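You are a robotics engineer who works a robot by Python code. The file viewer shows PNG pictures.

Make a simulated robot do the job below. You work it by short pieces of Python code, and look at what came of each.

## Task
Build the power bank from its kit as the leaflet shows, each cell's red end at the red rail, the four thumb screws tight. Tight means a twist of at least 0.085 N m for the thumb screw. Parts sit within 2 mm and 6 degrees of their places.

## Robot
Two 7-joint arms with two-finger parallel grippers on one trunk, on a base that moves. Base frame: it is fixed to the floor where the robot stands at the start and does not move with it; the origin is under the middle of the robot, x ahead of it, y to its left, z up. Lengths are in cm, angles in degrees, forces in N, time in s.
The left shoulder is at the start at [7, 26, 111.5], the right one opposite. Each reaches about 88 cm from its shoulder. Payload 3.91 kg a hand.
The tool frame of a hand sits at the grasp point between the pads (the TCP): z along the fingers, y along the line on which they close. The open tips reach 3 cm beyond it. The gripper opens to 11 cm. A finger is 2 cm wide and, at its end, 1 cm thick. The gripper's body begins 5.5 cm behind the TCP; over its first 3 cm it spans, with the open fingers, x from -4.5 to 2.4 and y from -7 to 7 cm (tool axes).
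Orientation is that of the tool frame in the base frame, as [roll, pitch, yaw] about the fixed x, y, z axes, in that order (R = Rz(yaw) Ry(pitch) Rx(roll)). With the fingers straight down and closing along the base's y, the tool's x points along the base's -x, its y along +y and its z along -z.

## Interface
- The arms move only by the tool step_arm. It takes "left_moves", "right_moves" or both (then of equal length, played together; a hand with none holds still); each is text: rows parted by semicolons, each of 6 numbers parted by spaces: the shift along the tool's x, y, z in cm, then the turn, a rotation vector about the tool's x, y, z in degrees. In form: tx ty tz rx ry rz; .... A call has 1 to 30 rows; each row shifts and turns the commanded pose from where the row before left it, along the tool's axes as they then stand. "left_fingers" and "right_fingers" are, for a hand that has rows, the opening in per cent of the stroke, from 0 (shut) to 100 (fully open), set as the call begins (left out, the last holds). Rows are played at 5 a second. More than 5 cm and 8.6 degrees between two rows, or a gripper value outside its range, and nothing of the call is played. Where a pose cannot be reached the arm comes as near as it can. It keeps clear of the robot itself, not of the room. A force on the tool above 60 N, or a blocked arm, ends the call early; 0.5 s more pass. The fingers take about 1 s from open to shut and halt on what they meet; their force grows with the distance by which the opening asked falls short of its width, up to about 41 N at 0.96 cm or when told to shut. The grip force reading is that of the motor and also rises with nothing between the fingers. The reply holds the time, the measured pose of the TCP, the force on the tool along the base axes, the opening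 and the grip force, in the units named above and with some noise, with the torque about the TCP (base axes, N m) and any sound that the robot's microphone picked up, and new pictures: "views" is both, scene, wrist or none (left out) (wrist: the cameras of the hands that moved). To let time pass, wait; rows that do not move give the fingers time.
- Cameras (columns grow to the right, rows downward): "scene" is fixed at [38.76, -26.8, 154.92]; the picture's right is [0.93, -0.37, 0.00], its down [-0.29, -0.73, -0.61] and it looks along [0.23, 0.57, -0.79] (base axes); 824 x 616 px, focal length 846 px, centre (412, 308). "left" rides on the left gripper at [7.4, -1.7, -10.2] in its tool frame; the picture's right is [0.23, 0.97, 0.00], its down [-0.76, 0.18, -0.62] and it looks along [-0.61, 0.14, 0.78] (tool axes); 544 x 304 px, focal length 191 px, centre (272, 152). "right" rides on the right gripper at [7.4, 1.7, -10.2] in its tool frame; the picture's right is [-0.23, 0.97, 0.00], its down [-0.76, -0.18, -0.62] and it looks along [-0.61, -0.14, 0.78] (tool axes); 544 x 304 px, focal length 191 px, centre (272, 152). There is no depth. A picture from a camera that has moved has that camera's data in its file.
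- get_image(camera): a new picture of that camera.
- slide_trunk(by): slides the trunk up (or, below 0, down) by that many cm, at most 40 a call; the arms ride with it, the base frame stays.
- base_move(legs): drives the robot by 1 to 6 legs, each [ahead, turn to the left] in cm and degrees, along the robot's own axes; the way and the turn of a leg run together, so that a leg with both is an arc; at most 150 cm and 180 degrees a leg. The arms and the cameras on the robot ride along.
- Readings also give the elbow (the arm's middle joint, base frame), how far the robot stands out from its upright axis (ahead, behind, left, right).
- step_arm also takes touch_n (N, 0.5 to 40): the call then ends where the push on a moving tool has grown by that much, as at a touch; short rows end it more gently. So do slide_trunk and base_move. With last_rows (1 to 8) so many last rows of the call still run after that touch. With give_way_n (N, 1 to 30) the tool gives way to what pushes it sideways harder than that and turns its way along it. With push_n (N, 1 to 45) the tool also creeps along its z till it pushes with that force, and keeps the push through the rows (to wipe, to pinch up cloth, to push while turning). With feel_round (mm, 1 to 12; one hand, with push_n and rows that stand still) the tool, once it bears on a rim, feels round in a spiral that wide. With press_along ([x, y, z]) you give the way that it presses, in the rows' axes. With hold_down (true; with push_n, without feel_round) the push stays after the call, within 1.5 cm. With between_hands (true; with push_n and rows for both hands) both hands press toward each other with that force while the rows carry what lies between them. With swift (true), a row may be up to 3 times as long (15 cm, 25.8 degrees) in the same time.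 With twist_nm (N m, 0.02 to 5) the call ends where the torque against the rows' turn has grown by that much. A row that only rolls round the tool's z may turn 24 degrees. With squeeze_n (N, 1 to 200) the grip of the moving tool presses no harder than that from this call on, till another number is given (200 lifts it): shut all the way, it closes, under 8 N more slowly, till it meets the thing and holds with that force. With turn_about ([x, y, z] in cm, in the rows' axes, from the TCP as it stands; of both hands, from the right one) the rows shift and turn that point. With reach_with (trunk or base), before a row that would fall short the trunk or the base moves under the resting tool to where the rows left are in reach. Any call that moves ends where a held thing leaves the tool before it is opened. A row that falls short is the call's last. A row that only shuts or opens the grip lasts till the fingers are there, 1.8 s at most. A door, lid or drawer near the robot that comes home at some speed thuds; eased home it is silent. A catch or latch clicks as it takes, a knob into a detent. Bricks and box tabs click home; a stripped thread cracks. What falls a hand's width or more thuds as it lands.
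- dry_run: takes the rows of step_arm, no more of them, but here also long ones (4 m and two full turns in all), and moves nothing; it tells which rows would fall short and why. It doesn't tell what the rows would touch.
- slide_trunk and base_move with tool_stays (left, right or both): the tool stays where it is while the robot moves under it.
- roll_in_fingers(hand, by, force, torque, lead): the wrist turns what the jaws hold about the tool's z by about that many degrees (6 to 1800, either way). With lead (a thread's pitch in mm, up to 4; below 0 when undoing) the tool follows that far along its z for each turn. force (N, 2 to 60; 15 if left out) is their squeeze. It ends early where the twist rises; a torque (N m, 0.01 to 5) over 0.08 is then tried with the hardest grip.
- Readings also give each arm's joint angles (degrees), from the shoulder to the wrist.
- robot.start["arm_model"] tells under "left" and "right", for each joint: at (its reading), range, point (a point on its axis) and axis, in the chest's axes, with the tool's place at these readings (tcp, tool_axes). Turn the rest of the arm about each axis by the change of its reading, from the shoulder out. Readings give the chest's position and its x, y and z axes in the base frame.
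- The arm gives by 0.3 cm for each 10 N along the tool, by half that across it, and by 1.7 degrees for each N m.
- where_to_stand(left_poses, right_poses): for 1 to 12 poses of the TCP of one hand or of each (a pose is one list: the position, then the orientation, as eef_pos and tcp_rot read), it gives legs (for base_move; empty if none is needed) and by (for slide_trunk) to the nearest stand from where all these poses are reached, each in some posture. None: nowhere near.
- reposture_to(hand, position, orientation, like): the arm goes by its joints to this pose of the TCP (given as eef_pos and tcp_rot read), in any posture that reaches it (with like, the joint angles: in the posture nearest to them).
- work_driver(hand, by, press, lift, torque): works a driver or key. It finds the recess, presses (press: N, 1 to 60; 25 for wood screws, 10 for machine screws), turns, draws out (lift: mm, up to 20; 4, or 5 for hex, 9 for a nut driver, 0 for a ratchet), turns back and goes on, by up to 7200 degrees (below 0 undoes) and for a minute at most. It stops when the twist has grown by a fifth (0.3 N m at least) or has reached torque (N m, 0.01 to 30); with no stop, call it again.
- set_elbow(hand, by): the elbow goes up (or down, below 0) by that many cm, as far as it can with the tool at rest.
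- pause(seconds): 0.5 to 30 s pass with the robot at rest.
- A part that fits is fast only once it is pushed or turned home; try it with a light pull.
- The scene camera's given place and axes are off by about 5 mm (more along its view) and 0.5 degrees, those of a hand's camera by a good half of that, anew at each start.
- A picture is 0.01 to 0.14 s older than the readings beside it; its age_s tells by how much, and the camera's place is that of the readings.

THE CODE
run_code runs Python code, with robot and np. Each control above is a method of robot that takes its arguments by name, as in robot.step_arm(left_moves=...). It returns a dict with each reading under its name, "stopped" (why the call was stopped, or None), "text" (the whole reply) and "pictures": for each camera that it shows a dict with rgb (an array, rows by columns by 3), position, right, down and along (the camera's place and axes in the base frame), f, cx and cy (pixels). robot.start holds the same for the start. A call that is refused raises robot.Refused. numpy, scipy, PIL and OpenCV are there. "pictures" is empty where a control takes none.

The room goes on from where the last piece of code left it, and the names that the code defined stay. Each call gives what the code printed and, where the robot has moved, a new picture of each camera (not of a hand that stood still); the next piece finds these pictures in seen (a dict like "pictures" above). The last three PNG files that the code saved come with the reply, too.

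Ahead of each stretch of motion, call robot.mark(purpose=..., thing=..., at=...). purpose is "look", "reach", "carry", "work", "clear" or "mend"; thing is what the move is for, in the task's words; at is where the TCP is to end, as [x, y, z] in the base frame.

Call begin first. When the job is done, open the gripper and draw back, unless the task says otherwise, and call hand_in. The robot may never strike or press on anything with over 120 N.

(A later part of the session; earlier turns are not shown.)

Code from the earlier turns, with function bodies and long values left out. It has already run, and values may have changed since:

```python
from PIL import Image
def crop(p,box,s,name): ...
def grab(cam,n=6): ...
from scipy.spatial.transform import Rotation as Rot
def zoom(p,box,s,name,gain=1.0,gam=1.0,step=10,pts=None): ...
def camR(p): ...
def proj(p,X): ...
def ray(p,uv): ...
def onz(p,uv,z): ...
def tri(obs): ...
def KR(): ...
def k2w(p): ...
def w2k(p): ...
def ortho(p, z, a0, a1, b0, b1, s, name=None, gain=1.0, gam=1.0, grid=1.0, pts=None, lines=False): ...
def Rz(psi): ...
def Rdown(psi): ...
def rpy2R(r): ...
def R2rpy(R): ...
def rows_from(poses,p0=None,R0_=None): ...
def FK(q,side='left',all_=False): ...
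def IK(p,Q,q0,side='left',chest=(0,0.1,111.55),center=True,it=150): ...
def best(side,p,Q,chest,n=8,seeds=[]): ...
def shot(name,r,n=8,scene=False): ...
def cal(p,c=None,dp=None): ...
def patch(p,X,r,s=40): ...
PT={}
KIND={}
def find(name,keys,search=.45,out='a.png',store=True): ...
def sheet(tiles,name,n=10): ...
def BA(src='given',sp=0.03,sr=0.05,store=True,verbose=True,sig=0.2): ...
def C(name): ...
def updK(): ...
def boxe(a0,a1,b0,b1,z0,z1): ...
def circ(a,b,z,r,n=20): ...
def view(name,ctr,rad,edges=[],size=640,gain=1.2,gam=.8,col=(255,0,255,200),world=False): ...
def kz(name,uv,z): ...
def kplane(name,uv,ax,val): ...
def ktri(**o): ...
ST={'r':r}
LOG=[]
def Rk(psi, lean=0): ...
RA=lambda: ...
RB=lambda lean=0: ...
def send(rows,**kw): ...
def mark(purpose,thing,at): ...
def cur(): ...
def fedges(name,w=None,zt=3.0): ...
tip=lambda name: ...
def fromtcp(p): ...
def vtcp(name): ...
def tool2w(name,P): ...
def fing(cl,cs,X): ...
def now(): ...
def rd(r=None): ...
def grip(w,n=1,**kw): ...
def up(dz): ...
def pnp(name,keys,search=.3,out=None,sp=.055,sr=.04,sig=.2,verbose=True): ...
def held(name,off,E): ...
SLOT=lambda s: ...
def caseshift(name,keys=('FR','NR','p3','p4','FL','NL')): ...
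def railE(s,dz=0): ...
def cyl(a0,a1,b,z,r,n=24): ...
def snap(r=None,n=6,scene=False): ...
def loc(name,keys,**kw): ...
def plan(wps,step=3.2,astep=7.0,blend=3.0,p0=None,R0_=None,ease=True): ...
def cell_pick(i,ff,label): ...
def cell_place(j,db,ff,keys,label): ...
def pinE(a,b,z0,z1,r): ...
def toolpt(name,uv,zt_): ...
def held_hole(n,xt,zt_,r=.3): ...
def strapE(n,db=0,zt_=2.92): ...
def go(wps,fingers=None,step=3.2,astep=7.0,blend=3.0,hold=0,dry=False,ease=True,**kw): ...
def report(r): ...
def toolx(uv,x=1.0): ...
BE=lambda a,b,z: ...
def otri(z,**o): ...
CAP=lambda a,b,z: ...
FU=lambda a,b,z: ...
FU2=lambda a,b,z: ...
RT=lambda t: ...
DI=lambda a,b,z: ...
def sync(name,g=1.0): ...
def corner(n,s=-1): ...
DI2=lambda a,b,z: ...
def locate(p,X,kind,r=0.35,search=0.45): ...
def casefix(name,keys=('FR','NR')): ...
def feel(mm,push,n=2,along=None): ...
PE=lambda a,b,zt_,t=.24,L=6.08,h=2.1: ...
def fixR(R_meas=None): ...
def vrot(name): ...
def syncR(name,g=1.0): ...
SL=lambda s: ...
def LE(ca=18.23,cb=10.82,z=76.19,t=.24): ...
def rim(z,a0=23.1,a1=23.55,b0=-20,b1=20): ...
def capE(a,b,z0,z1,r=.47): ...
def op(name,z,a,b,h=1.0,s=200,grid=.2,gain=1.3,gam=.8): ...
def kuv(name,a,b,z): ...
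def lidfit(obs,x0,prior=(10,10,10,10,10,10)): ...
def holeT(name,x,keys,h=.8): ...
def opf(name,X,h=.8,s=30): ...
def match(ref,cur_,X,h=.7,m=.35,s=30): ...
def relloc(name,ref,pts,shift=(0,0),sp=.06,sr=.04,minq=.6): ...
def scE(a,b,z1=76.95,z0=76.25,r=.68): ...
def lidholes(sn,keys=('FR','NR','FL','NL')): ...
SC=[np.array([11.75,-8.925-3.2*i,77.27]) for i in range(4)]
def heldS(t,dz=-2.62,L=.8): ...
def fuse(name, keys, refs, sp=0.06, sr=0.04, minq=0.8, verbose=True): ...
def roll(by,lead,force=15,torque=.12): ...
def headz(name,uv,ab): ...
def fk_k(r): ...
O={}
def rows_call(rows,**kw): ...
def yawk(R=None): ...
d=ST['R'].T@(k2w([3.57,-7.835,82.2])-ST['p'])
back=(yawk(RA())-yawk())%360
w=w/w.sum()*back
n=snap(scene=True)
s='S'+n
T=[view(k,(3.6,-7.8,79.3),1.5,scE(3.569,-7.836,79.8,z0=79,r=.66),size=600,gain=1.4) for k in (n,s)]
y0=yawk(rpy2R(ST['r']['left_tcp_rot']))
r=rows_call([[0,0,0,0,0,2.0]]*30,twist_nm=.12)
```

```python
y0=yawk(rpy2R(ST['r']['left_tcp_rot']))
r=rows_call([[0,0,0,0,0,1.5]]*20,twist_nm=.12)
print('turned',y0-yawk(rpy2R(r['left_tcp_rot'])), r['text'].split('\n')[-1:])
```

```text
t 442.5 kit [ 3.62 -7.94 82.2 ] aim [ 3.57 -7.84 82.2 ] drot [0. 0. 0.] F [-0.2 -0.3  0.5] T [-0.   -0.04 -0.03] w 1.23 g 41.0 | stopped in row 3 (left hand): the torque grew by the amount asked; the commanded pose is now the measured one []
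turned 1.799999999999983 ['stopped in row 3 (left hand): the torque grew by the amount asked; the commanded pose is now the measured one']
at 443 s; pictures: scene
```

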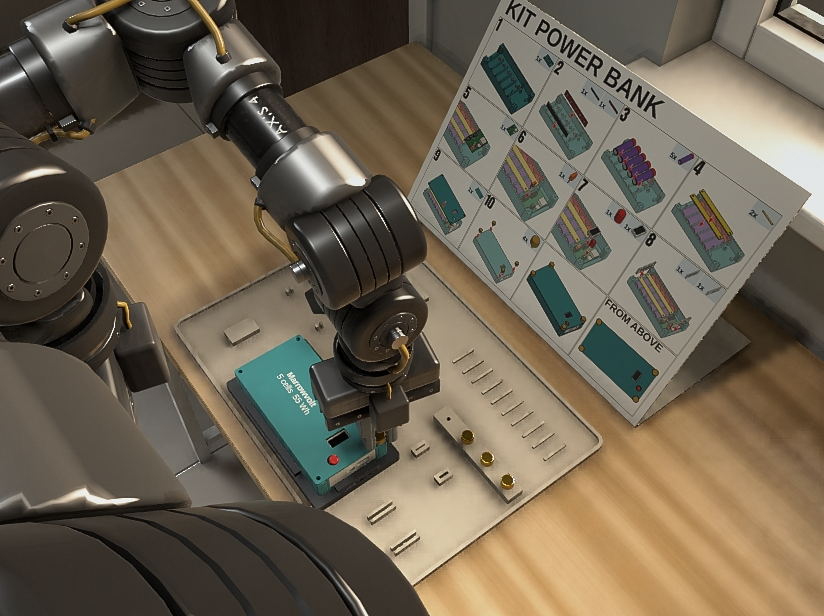

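```python
SC=[np.array([11.775,-8.968-3.2*i,77.18]) for i in range(4)]
PT['blk1']=k2w([11.784,-8.968,76.177]); KIND['blk1']=('dark',.35)
def scE(a,b,z1,z0=None,r=.66):
    z0=z1-.8 if z0 is None else z0
    return circ(a,b,z1,r-.12)+circ(a,b,z1-.1,r)+circ(a,b,z0,r)
ST['p']=k2w([3.57,-7.83,82.22])
mark('clear','thumb screw',(3.57,-7.83,83.8))
grip(2.2)
mark('reach','thumb screw',SC[1]+[0,0,2.62])
p=cur()
go([((p[0],p[1],84.2),None),((SC[1][0],SC[1][1],83.4),RA()),((SC[1][0],SC[1][1],80.8),RA())],blend=1.2,hold=1)
n=snap(scene=True); s='S'+n
lidholes(s,('NR','FL','NL'))
t=loc(n,['hNR','blk1'],out='c.png'); print(t,vrot(n))
T=[view(n,X-[0,0,.3],1.2,scE(*X),size=450,gain=1.5) for X in SC[1:3]]+[view(s,(3.6,-7.8,79.3),1.5,scE(3.569,-7.836,79.82),size=450),view(n,(3.6,-7.8,79.3),1.5,scE(3.569,-7.836,79.82),size=450)]
sheet(T,'a.png',4)
```

```text
t 443.3 kit [ 3.64 -7.93 82.18] aim [ 3.57 -7.83 82.22] drot [ 0.1 -0.   0.2] F [-0.3  0.1 -0.2] T [0.03 0.   0.  ] w 2.25 g 0.1 | None ['left_mean force: [-0.35, -0.2, 0.21]']
t 445.6 kit [ 11.74 -12.03  80.77] aim [ 11.77 -12.17  80.8 ] drot [ 0.4 -0.1  0.2] F [-0.3  0.7  0.1] T [-0.02  0.   -0.01] w 2.25 g 0.1 | None []
NR [-3.711 -7.801 78.83 ] FL [ 3.653  7.838 78.829] NL [-3.625  7.886 78.826] 
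L118 dp [ 0.07   0.022  0.007  0.003 -0.01   0.003] vtcp [ 11.789 -12.082  80.79 ] aim [ 11.775 -12.168  80.8  ] {}
[ 11.789 -12.082  80.79 ] [ 0.42 -0.1   0.26]
at 446 s; pictures: scene, left, c.png, a.png
```

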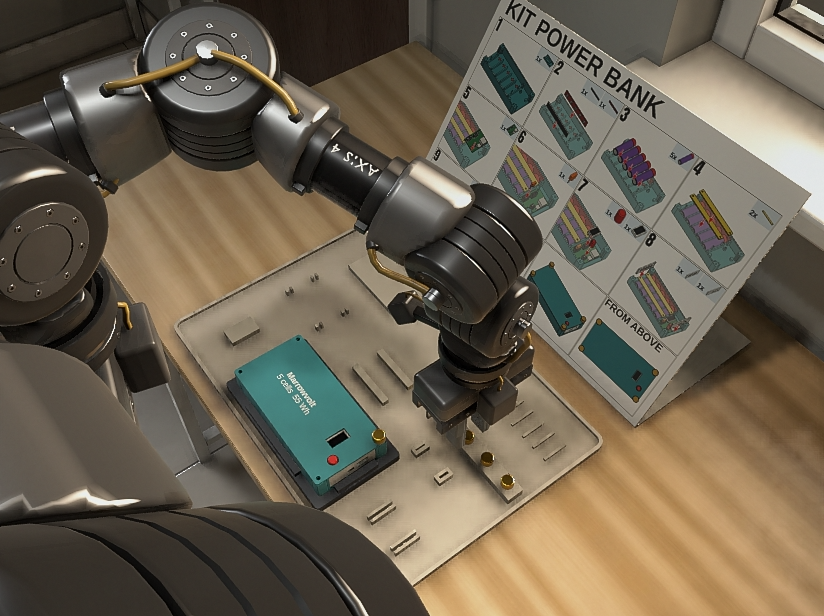

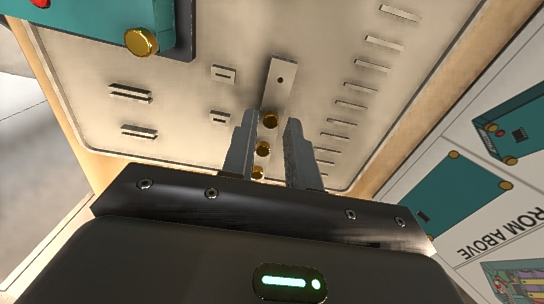

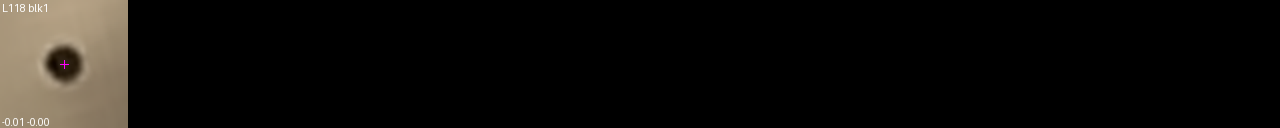

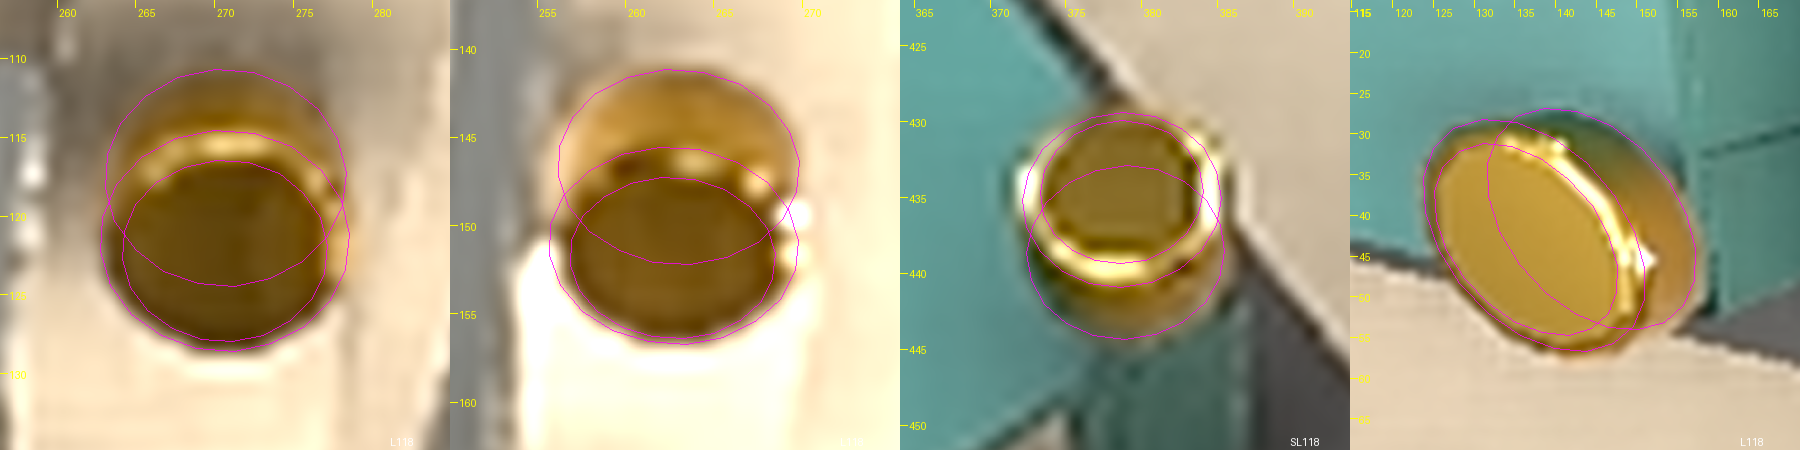

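```python
sync(n,.9); syncR(n,.6)
go([((11.765,-12.185,79.8),RA())],step=.45,hold=1)
n=snap(scene=True); s='S'+n
t=loc(n,['blk1']); print(t,vrot(n))
T=[view(n,SC[1]-[0,0,.3],1.2,scE(t[0],t[1],77.18),size=500,gain=1.5),view(n,(3.6,-7.8,79.3),1.5,scE(3.569,-7.836,79.82),size=500)]
sheet(T,'a.png',2)
```

```text
t 446.8 kit [ 11.7  -12.32  79.83] aim [ 11.77 -12.19  79.8 ] drot [-0.1  0.2  0.2] F [ 0.3 -0.5  0.2] T [-0.01 -0.07  0.01] w 2.25 g 0.1 | None []
L119 dp [ 0.01   0.089 -0.022  0.012 -0.001  0.003] vtcp [ 11.766 -12.193  79.807] aim [ 11.765 -12.185  79.8  ] {}
[ 11.766 -12.193  79.807] [-0.08  0.25  0.28]
at 447 s; pictures: scene, left, a.png
```

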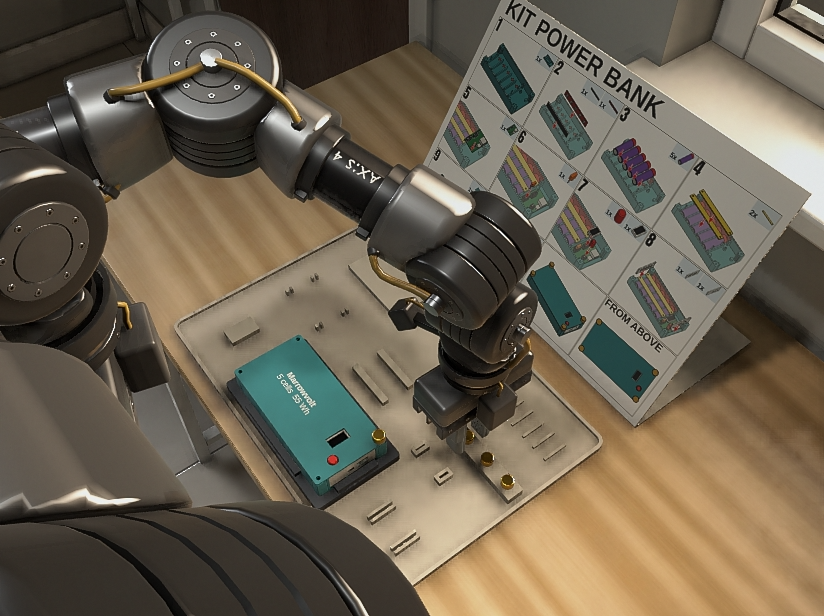

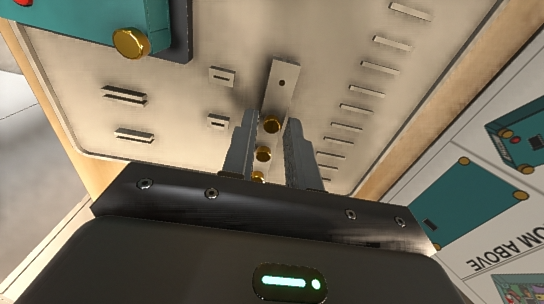

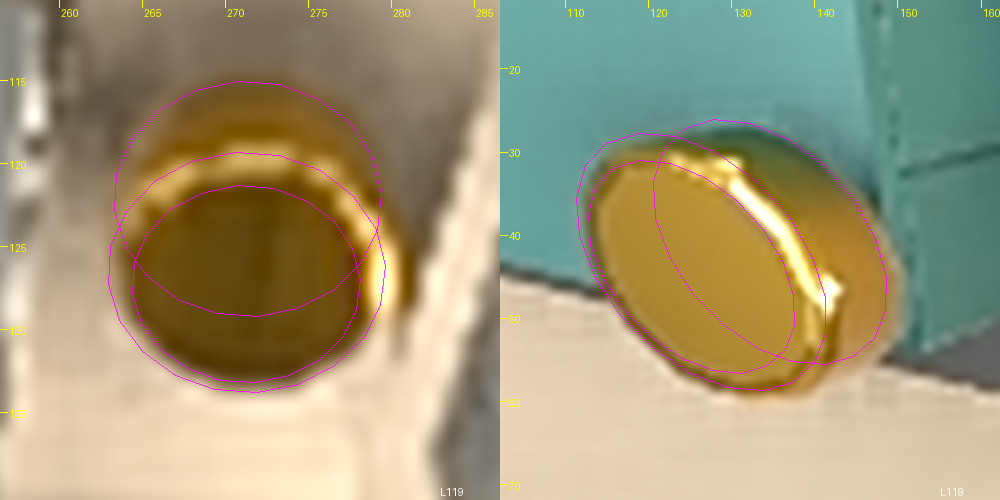

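```python
sync(n,.7)
grip(0,n=1,squeeze_n=200)
p=cur(); H=w2k(PT['hNL'])
mark('carry','thumb screw',(H[0],H[1],82.75))
go([((p[0],p[1],84.6),RA()),((H[0],H[1],84.6),RA()),((H[0],H[1],83.5),RA())],blend=1.4,step=2.8,hold=1)
n=snap(scene=True); s='S'+n
t=loc(n,['hFL'],out='c.png'); print(t,vrot(n))
Image.fromarray(C(n)['rgb']).resize((1088,608),Image.LANCZOS).save('b.png')
offS=np.array([0,.02,-2.66]); Xh=t+offS
T=[view(k,H+[0,0,1.2],1.6,e,size=450,gain=1.4) for k in (n,s) for e in ([],scE(*Xh)+circ(*H,.235))]
sheet(T,'a.png',4)
```

```text
t 447.4 kit [ 11.66 -12.19  79.95] aim [ 11.77 -12.19  79.8 ] drot [-0.4 -0.2  0.2] F [ 1.4  0.5 -0.1] T [-0.   -0.05  0.  ] w 1.2 g 40.5 | None ['left_mean force: [0.03, 0.24, 0.11]']
t 451.0 kit [-3.79  7.76 83.62] aim [-3.62  7.89 83.5 ] drot [-0.2 -0.   0.2] F [-0.5  0.8 -0.4] T [ 0.03 -0.01  0.03] w 1.19 g 40.9 | None []
L120 dp [ 0.021  0.052 -0.003  0.007 -0.003  0.006] vtcp [-3.68   7.837 83.57 ] aim [-3.625  7.886 83.5  ] {}
[-3.68   7.837 83.57 ] [-0.2  -0.01  0.24]
at 451 s; pictures: scene, left, c.png, b.png, a.png
```

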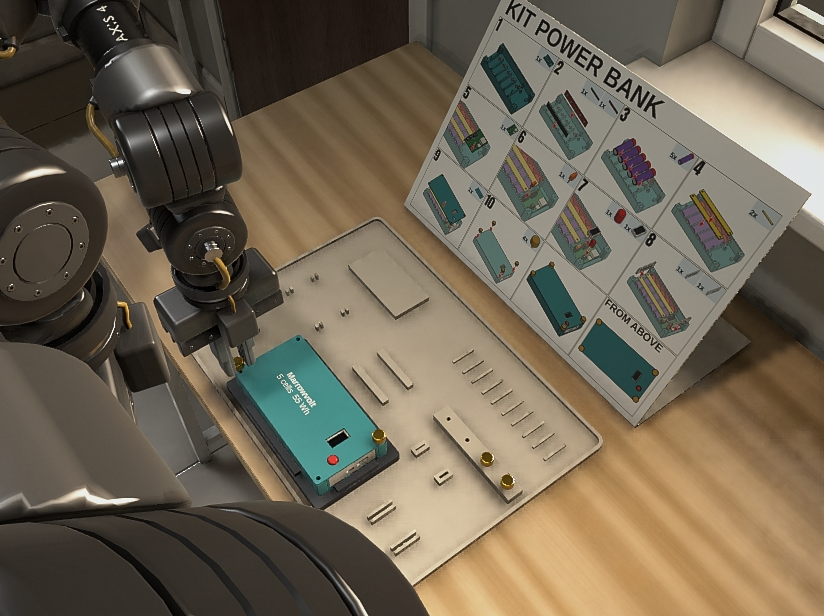

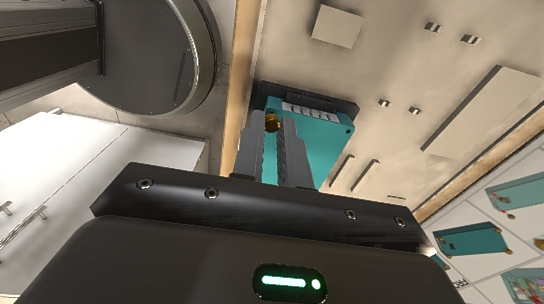

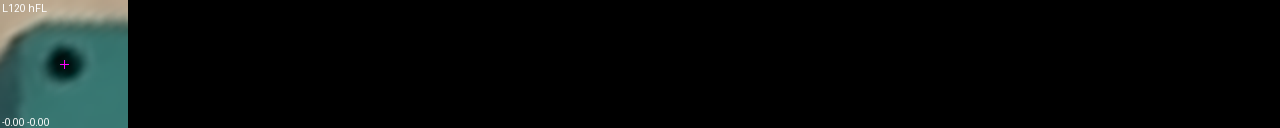

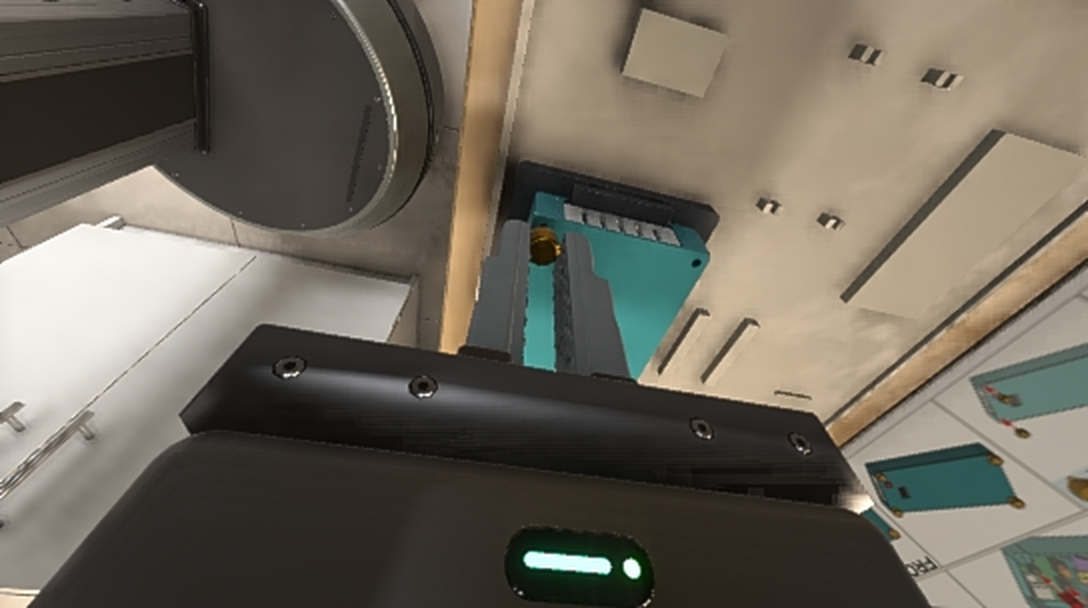

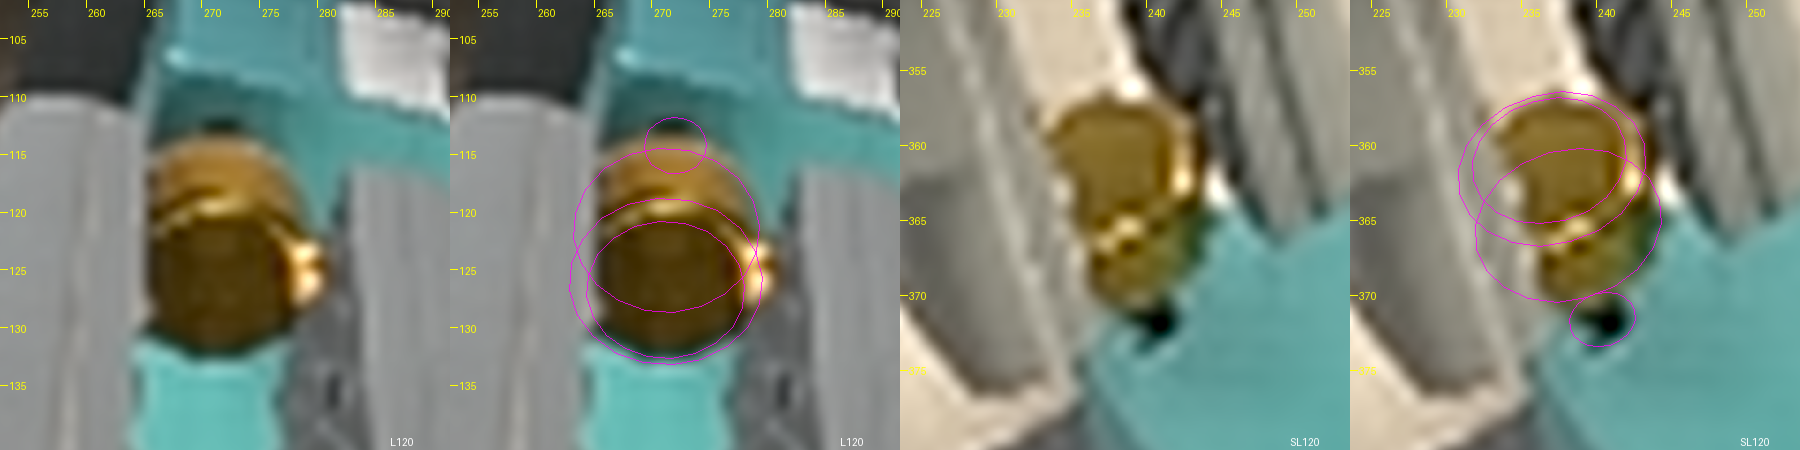

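```python
def headfrom(n,s,Xh,dn,ds):
    u1=proj(C(n),k2w(Xh))[0]+dn; u2=proj(C(s),k2w(Xh))[0]+ds
    return ktri(**{n:u1,s:u2})
Xh,e=headfrom(n,s,Xh,(0,-.7),(.05,.35)); print(Xh,e,Xh-t,H)
offS=Xh-t; ST['p']=k2w(t)
tg=np.r_[H[:2]+[0,-.015]-offS[:2],83.45]
go([(tg,RA()),((tg[0],tg[1],82.55),RA())],step=.12,ease=False,touch_n=3,blend=.02)
n=snap(scene=True); s='S'+n
t=loc(n,['hFL']); Xh=t+offS; print(t,Xh)
T=[view(k,H+[0,0,1.0],1.4,scE(*Xh),size=600,gain=1.4) for k in (n,s)]
sheet(T,'a.png',2)
```

```text
[-3.683  7.872 80.829] 0.0 [-0.003  0.034 -2.741] [-3.625  7.886 78.826]
t 453.1 kit [-3.59  7.78 82.84] aim [-3.62  7.84 82.55] drot [-0.2  0.1  0.2] F [-1.8 -0.6  0.8] T [-0.    0.02  0.02] w 1.19 g 41.3 | TOUCH stopped in row 8 ( []
L121 dp [ 0.027  0.024  0.011  0.003 -0.005  0.004] vtcp [-3.647  7.838 82.855] aim [-3.622  7.836 82.84 ] {}
[-3.647  7.838 82.855] [-3.649  7.873 80.114]
at 453 s; pictures: scene, left, a.png
```

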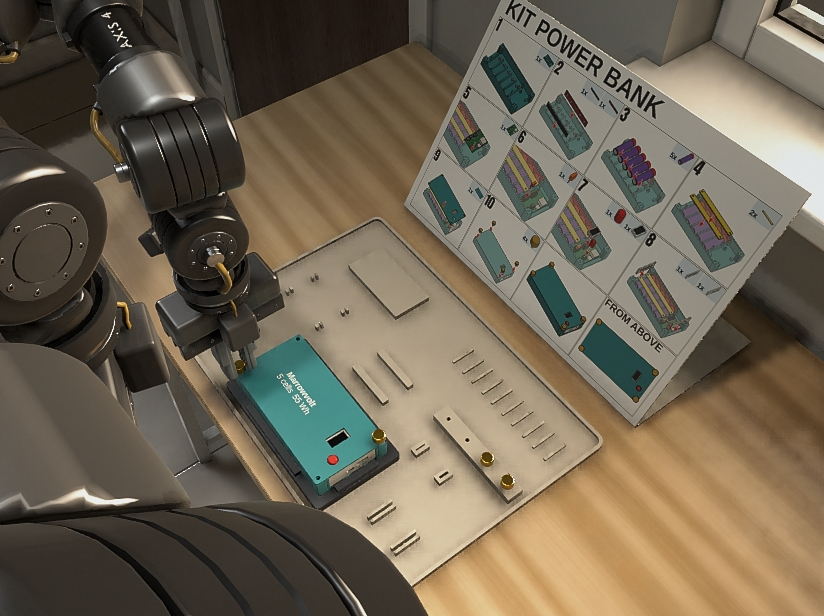

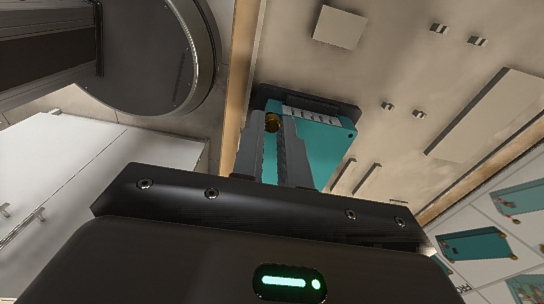

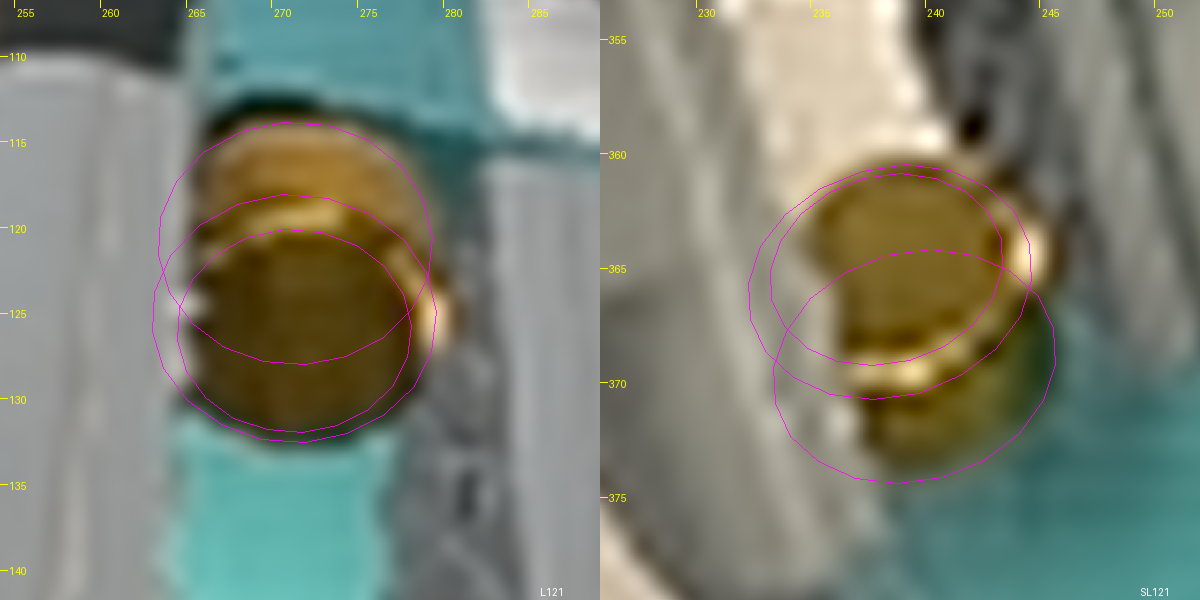

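```python
mark('work','thumb screw',(t[0],t[1],82.4))
p=cur()
go([(p-[0,0,.12],RA())],step=.12,ease=False)
r=roll(1800,.7,force=28)
print(r['text'].split('\n')[-3:], r['left_tcp_rot'], r['left_joint angles'])
fixR(); ST['p']=np.array(ST['r']['left_eef_pos'],float)
n=snap(scene=True); s='S'+n
Image.fromarray(C(n)['rgb']).resize((1088,608),Image.LANCZOS).save('b.png')
Xf=np.r_[H[:2],79.82]
T=[view(k,H+[0,0,.8],1.5,scE(*Xf),size=600,gain=1.4) for k in (n,s)]
sheet(T,'a.png',2)
```

```text
t 453.7 kit [-3.59  7.78 82.84] aim [-3.62  7.84 82.72] drot [-0.2  0.1  0.2] F [-2.9  1.8  2.4] T [ 0.04 -0.04  0.  ] w 1.19 g 41.2 | None []
t 521.2 kit [-3.64  7.88 82.4 ] aim [-3.62  7.84 82.72] drot [  0.4   0.6 109.2] F [-0.1 -0.1  0.1] T [0.   0.04 0.01] w 2.12 g 0.1 | None ['left_mean force: [-0.05, -0.1, 0.03]', 'fingers rolled: 1330.0', 'strokes: 8']
['chest axes: [[1.0, 0.0, -0.0001], [0.0, 1.0, -0.0002], [0.0001, 0.0002, 1.0]]', 'fingers rolled: 1330.0', 'strokes: 8'] [-180.0, -0.6, -146.4] [92.3, 45.1, -98.2, 129.5, -83.6, -2.4, -152.2]
at 521 s; pictures: scene, left, b.png, a.png
```

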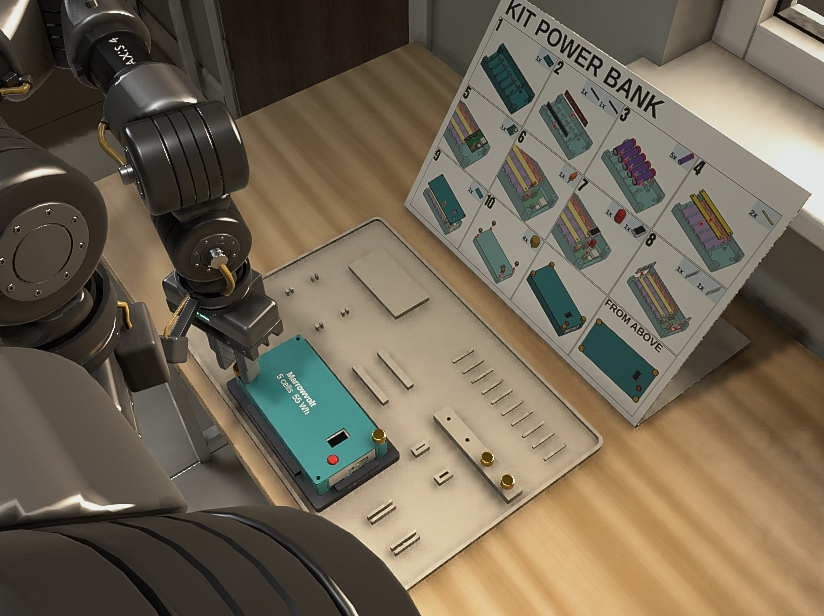

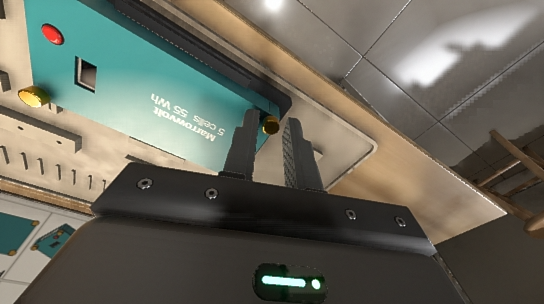

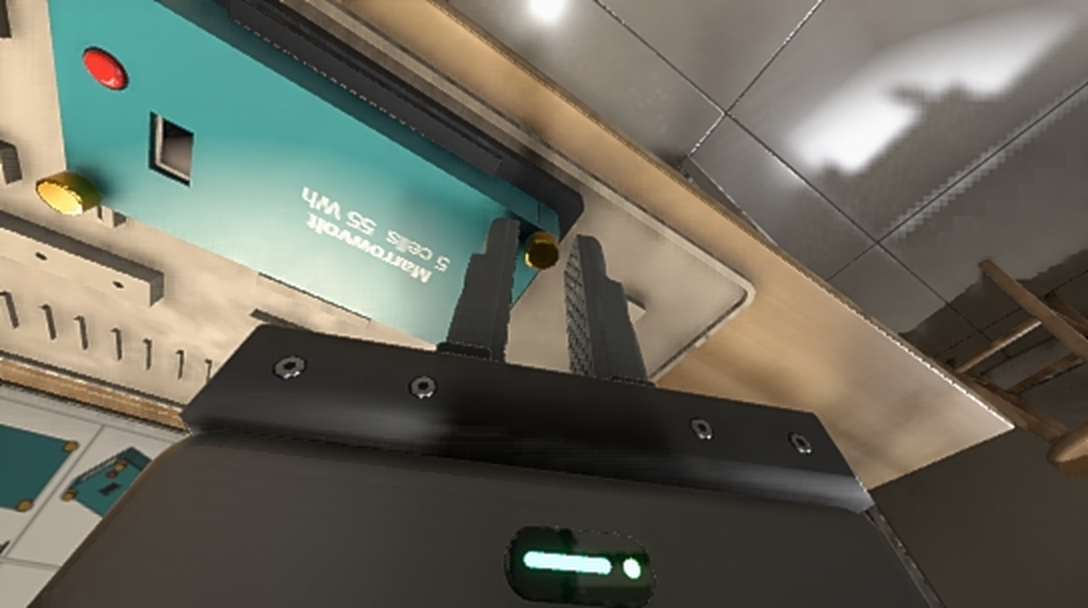

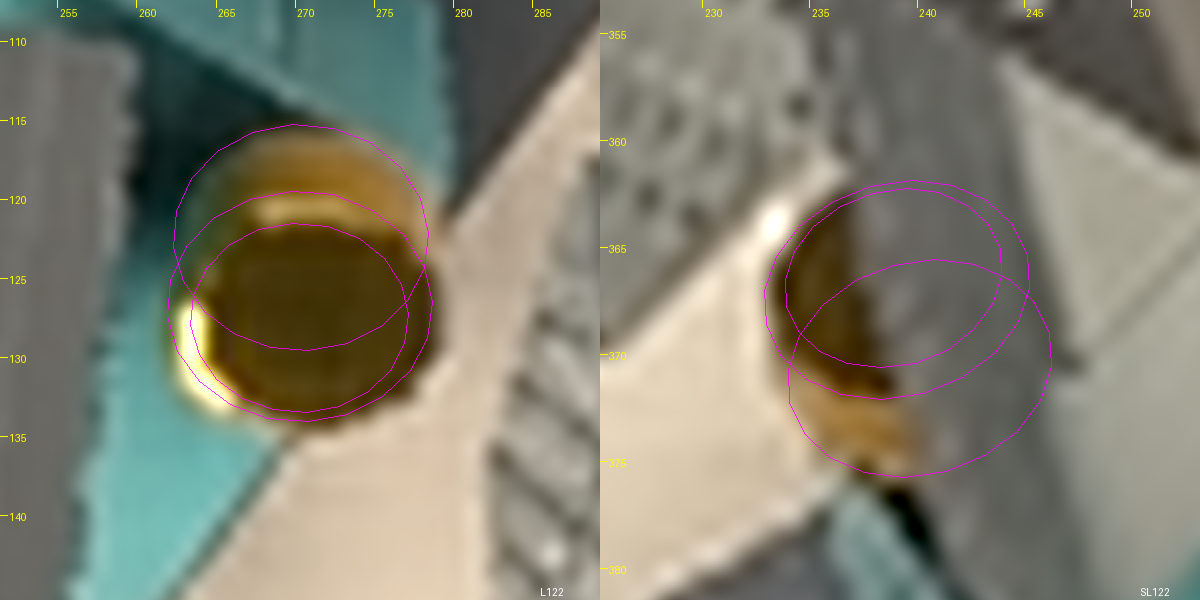

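```python
r=roll(540,.7,force=28)
print(r['text'].split('\n')[-3:], r['left_tcp_rot'], r['left_joint angles'])
fixR(); ST['p']=np.array(ST['r']['left_eef_pos'],float)
n=snap(scene=True); s='S'+n
T=[view(k,H+[0,0,.8],1.5,scE(*Xf),size=600,gain=1.4) for k in (n,s)]
sheet(T,'a.png',2)
```

```text
t 553.3 kit [-3.63  7.91 82.33] aim [-3.64  7.88 82.4 ] drot [  -1.6   -0.9 -170.6] F [ 0.1 -0.2  0.1] T [-0.01  0.01 -0.04] w 2.12 g 0.0 | the twist at the wrist rose to the torque asked for ['left_mean force: [-0.22, 0.03, 0.06]', 'fingers rolled: 227.0', 'strokes: 4', 'stopped: the twist at the wrist rose to the torque asked for']
['fingers rolled: 227.0', 'strokes: 4', 'stopped: the twist at the wrist rose to the torque asked for'] [179.9, 0.6, 43.0] [91.0, 45.3, -96.5, 129.5, -84.7, -2.8, 36.8]
at 554 s; pictures: scene, left, a.png
```

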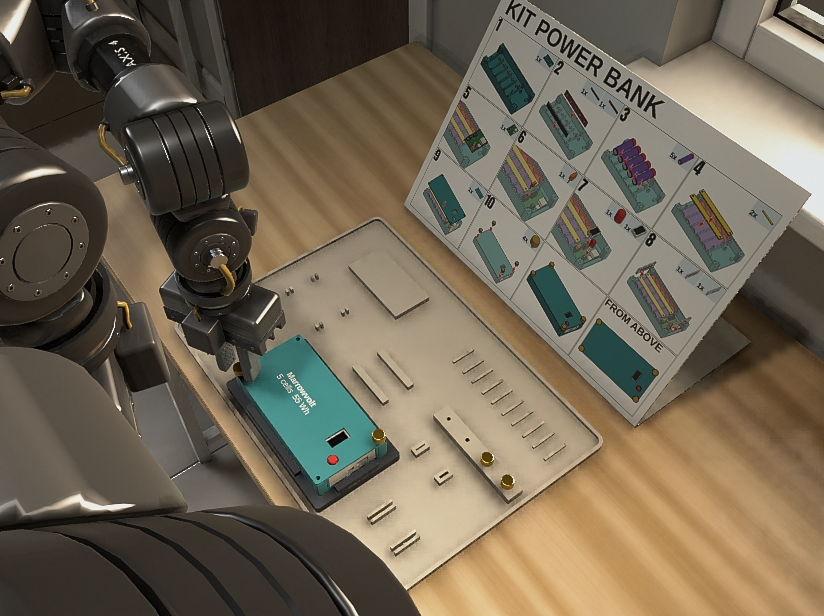

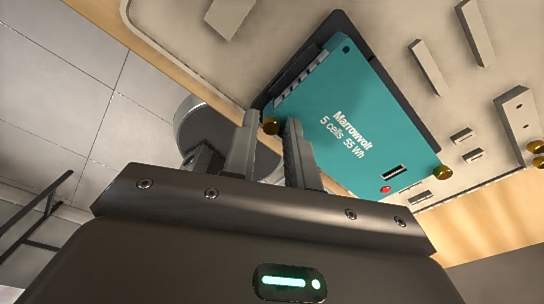

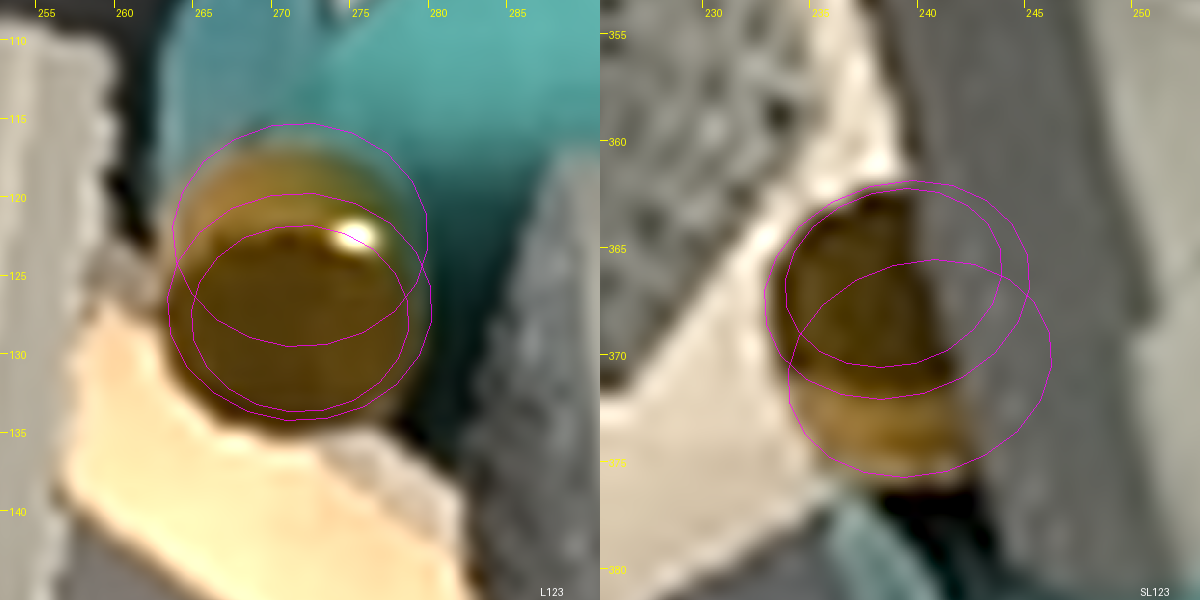

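```python
t=loc(n,['hFL']); sync(n,.7)
PT['blk2']=k2w([11.784,-12.168,76.177]); KIND['blk2']=('dark',.35)
mark('reach','thumb screw',SC[2]+[0,0,2.62])
p=cur()
go([((p[0],p[1],84.6),None),((SC[2][0],SC[2][1],84.0),RA()),((SC[2][0],SC[2][1],80.8),RA())],blend=1.3,hold=1)
n=snap(scene=True); s='S'+n
lidholes(s,('NR','FL'))
t=loc(n,['blk1','blk2'],out='c.png'); print(t,vrot(n))
T=[view(n,X-[0,0,.3],1.2,scE(*X),size=450,gain=1.5) for X in SC[2:4]]+[view(s,(-3.6,7.9,79.3),1.5,scE(-3.63,7.87,79.82),size=450),view(s,(3.6,-7.8,79.3),1.5,scE(3.569,-7.836,79.82),size=450)]
sheet(T,'a.png',4)
```

```text
L123 dp [ 0.13   0.035  0.011  0.004 -0.017  0.007] vtcp [-3.535  7.917 82.312] aim [-3.629  7.907 82.33 ] {}
t 557.5 kit [ 11.8  -15.32  80.93] aim [ 11.78 -15.37  80.8 ] drot [0.3 0.1 0.3] F [ 0.   0.5 -0.5] T [ 0.03 -0.03 -0.01] w 2.12 g 0.1 | None []
NR [-3.698 -7.782 78.83 ] FL [ 3.661  7.868 78.829] 
L124 dp [-0.033  0.038 -0.015  0.006  0.005 -0.001] vtcp [ 11.824 -15.329  80.846] aim [ 11.775 -15.368  80.8  ] {}
[ 11.824 -15.329  80.846] [0.29 0.1  0.31]
at 558 s; pictures: scene, left, c.png, a.png
```

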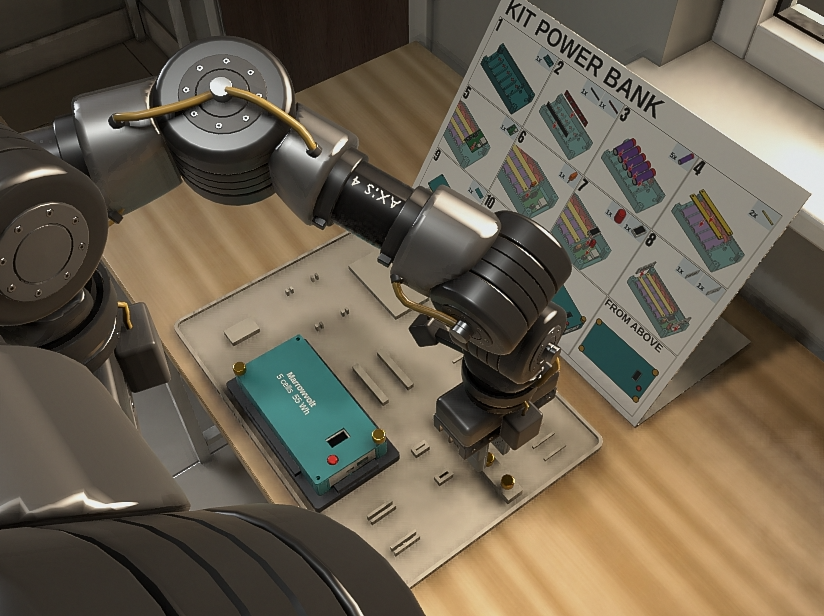

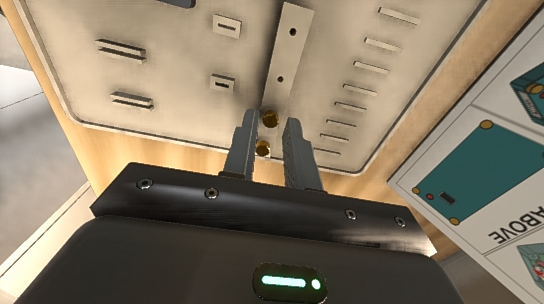

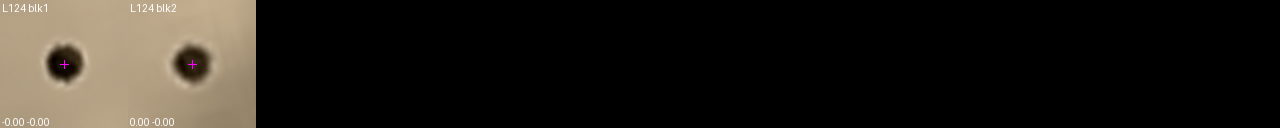

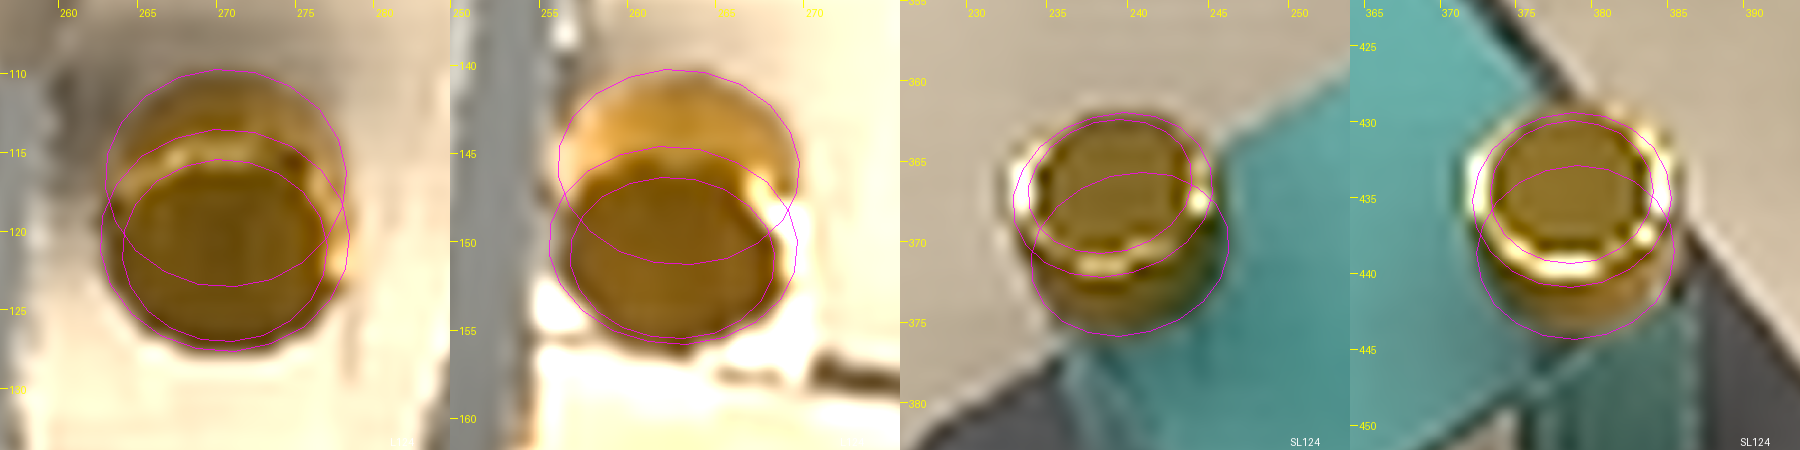

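```python
sync(n,.9)
go([((11.77,-15.385,79.76),RA())],step=.45)
grip(0,n=1,squeeze_n=200)
n=snap(); t=loc(n,['blk1','blk2']); offS=SC[2]+[0,-.015,0]-t; print(offS); offS[0]=0
sync(n,.7)
p=cur(); H=w2k(PT['hFL'])
mark('carry','thumb screw',(H[0],H[1],82.75))
go([((p[0],p[1],84.6),RA()),((H[0],H[1],84.6),RA()),((H[0],H[1]-offS[1],83.45),RA())],blend=1.4,step=2.8,hold=1)
n=snap(scene=True); s='S'+n
TL=[(7.75,10.2,75.9),(11.2,10.2,75.9),(7.75,16.7,75.9),(11.2,16.7,75.9),(16,15.8,75.95),(20.43,15.8,75.95),(7.77,2.9,76.05),(11.2,2.9,76.05),(0,8.1,78.2),(1.5,8.1,78.2),(-1.5,8.1,78.2)]
t=fuse(n,[],[('L120',TL,(0,0))],minq=.7)
Image.fromarray(C(n)['rgb']).resize((1088,608),Image.LANCZOS).save('b.png')
Xh=t+offS
T=[view(k,H+[0,0,1.2],1.6,e,size=450,gain=1.4) for k in (n,s) for e in ([],scE(*Xh)+circ(*H,.235))]
T+=[view(k,(-3.63,7.87,79.5),1.6,e,size=450,gain=1.4) for k in (n,s) for e in ([],scE(-3.63,7.87,79.82))]
sheet(T,'a.png',4)
```

```text
t 558.7 kit [ 11.78 -15.39  79.66] aim [ 11.77 -15.39  79.76] drot [0.3 0.1 0.3] F [0.8 0.1 0.3] T [ 0.02 -0.01  0.03] w 2.12 g 0.1 | None []
t 559.3 kit [ 11.78 -15.41  79.64] aim [ 11.77 -15.39  79.76] drot [0.3 0.1 0.3] F [-0.6  0.5 -1.1] T [0.06 0.02 0.  ] w 1.23 g 41.2 | None ['left_mean force: [-0.07, -0.09, 0.0]']
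L125 dp [-0.023  0.071  0.01   0.009  0.003  0.   ] vtcp [ 11.796 -15.326  79.644] aim [ 11.77  -15.385  79.76 ] {}
[-0.021 -0.057 -2.464]
t 563.4 kit [ 3.58  7.9  83.6 ] aim [ 3.66  7.93 83.45] drot [0.3 0.1 0.3] F [-0.3 -0.1 -0.3] T [ 0.02 -0.03  0.  ] w 1.22 g 40.9 | None []
L126 n 5 vtcp [ 3.588  7.946 83.594] aim [ 3.661  7.925 83.45 ] rot [0.27 0.13 0.28] res [[0.0, 0.2], [0.1, 0.4], [0.6, -0.1], [-0.2, -0.2], [-0.9, -0.1]]
at 563 s; pictures: scene, left, b.png, a.png
```

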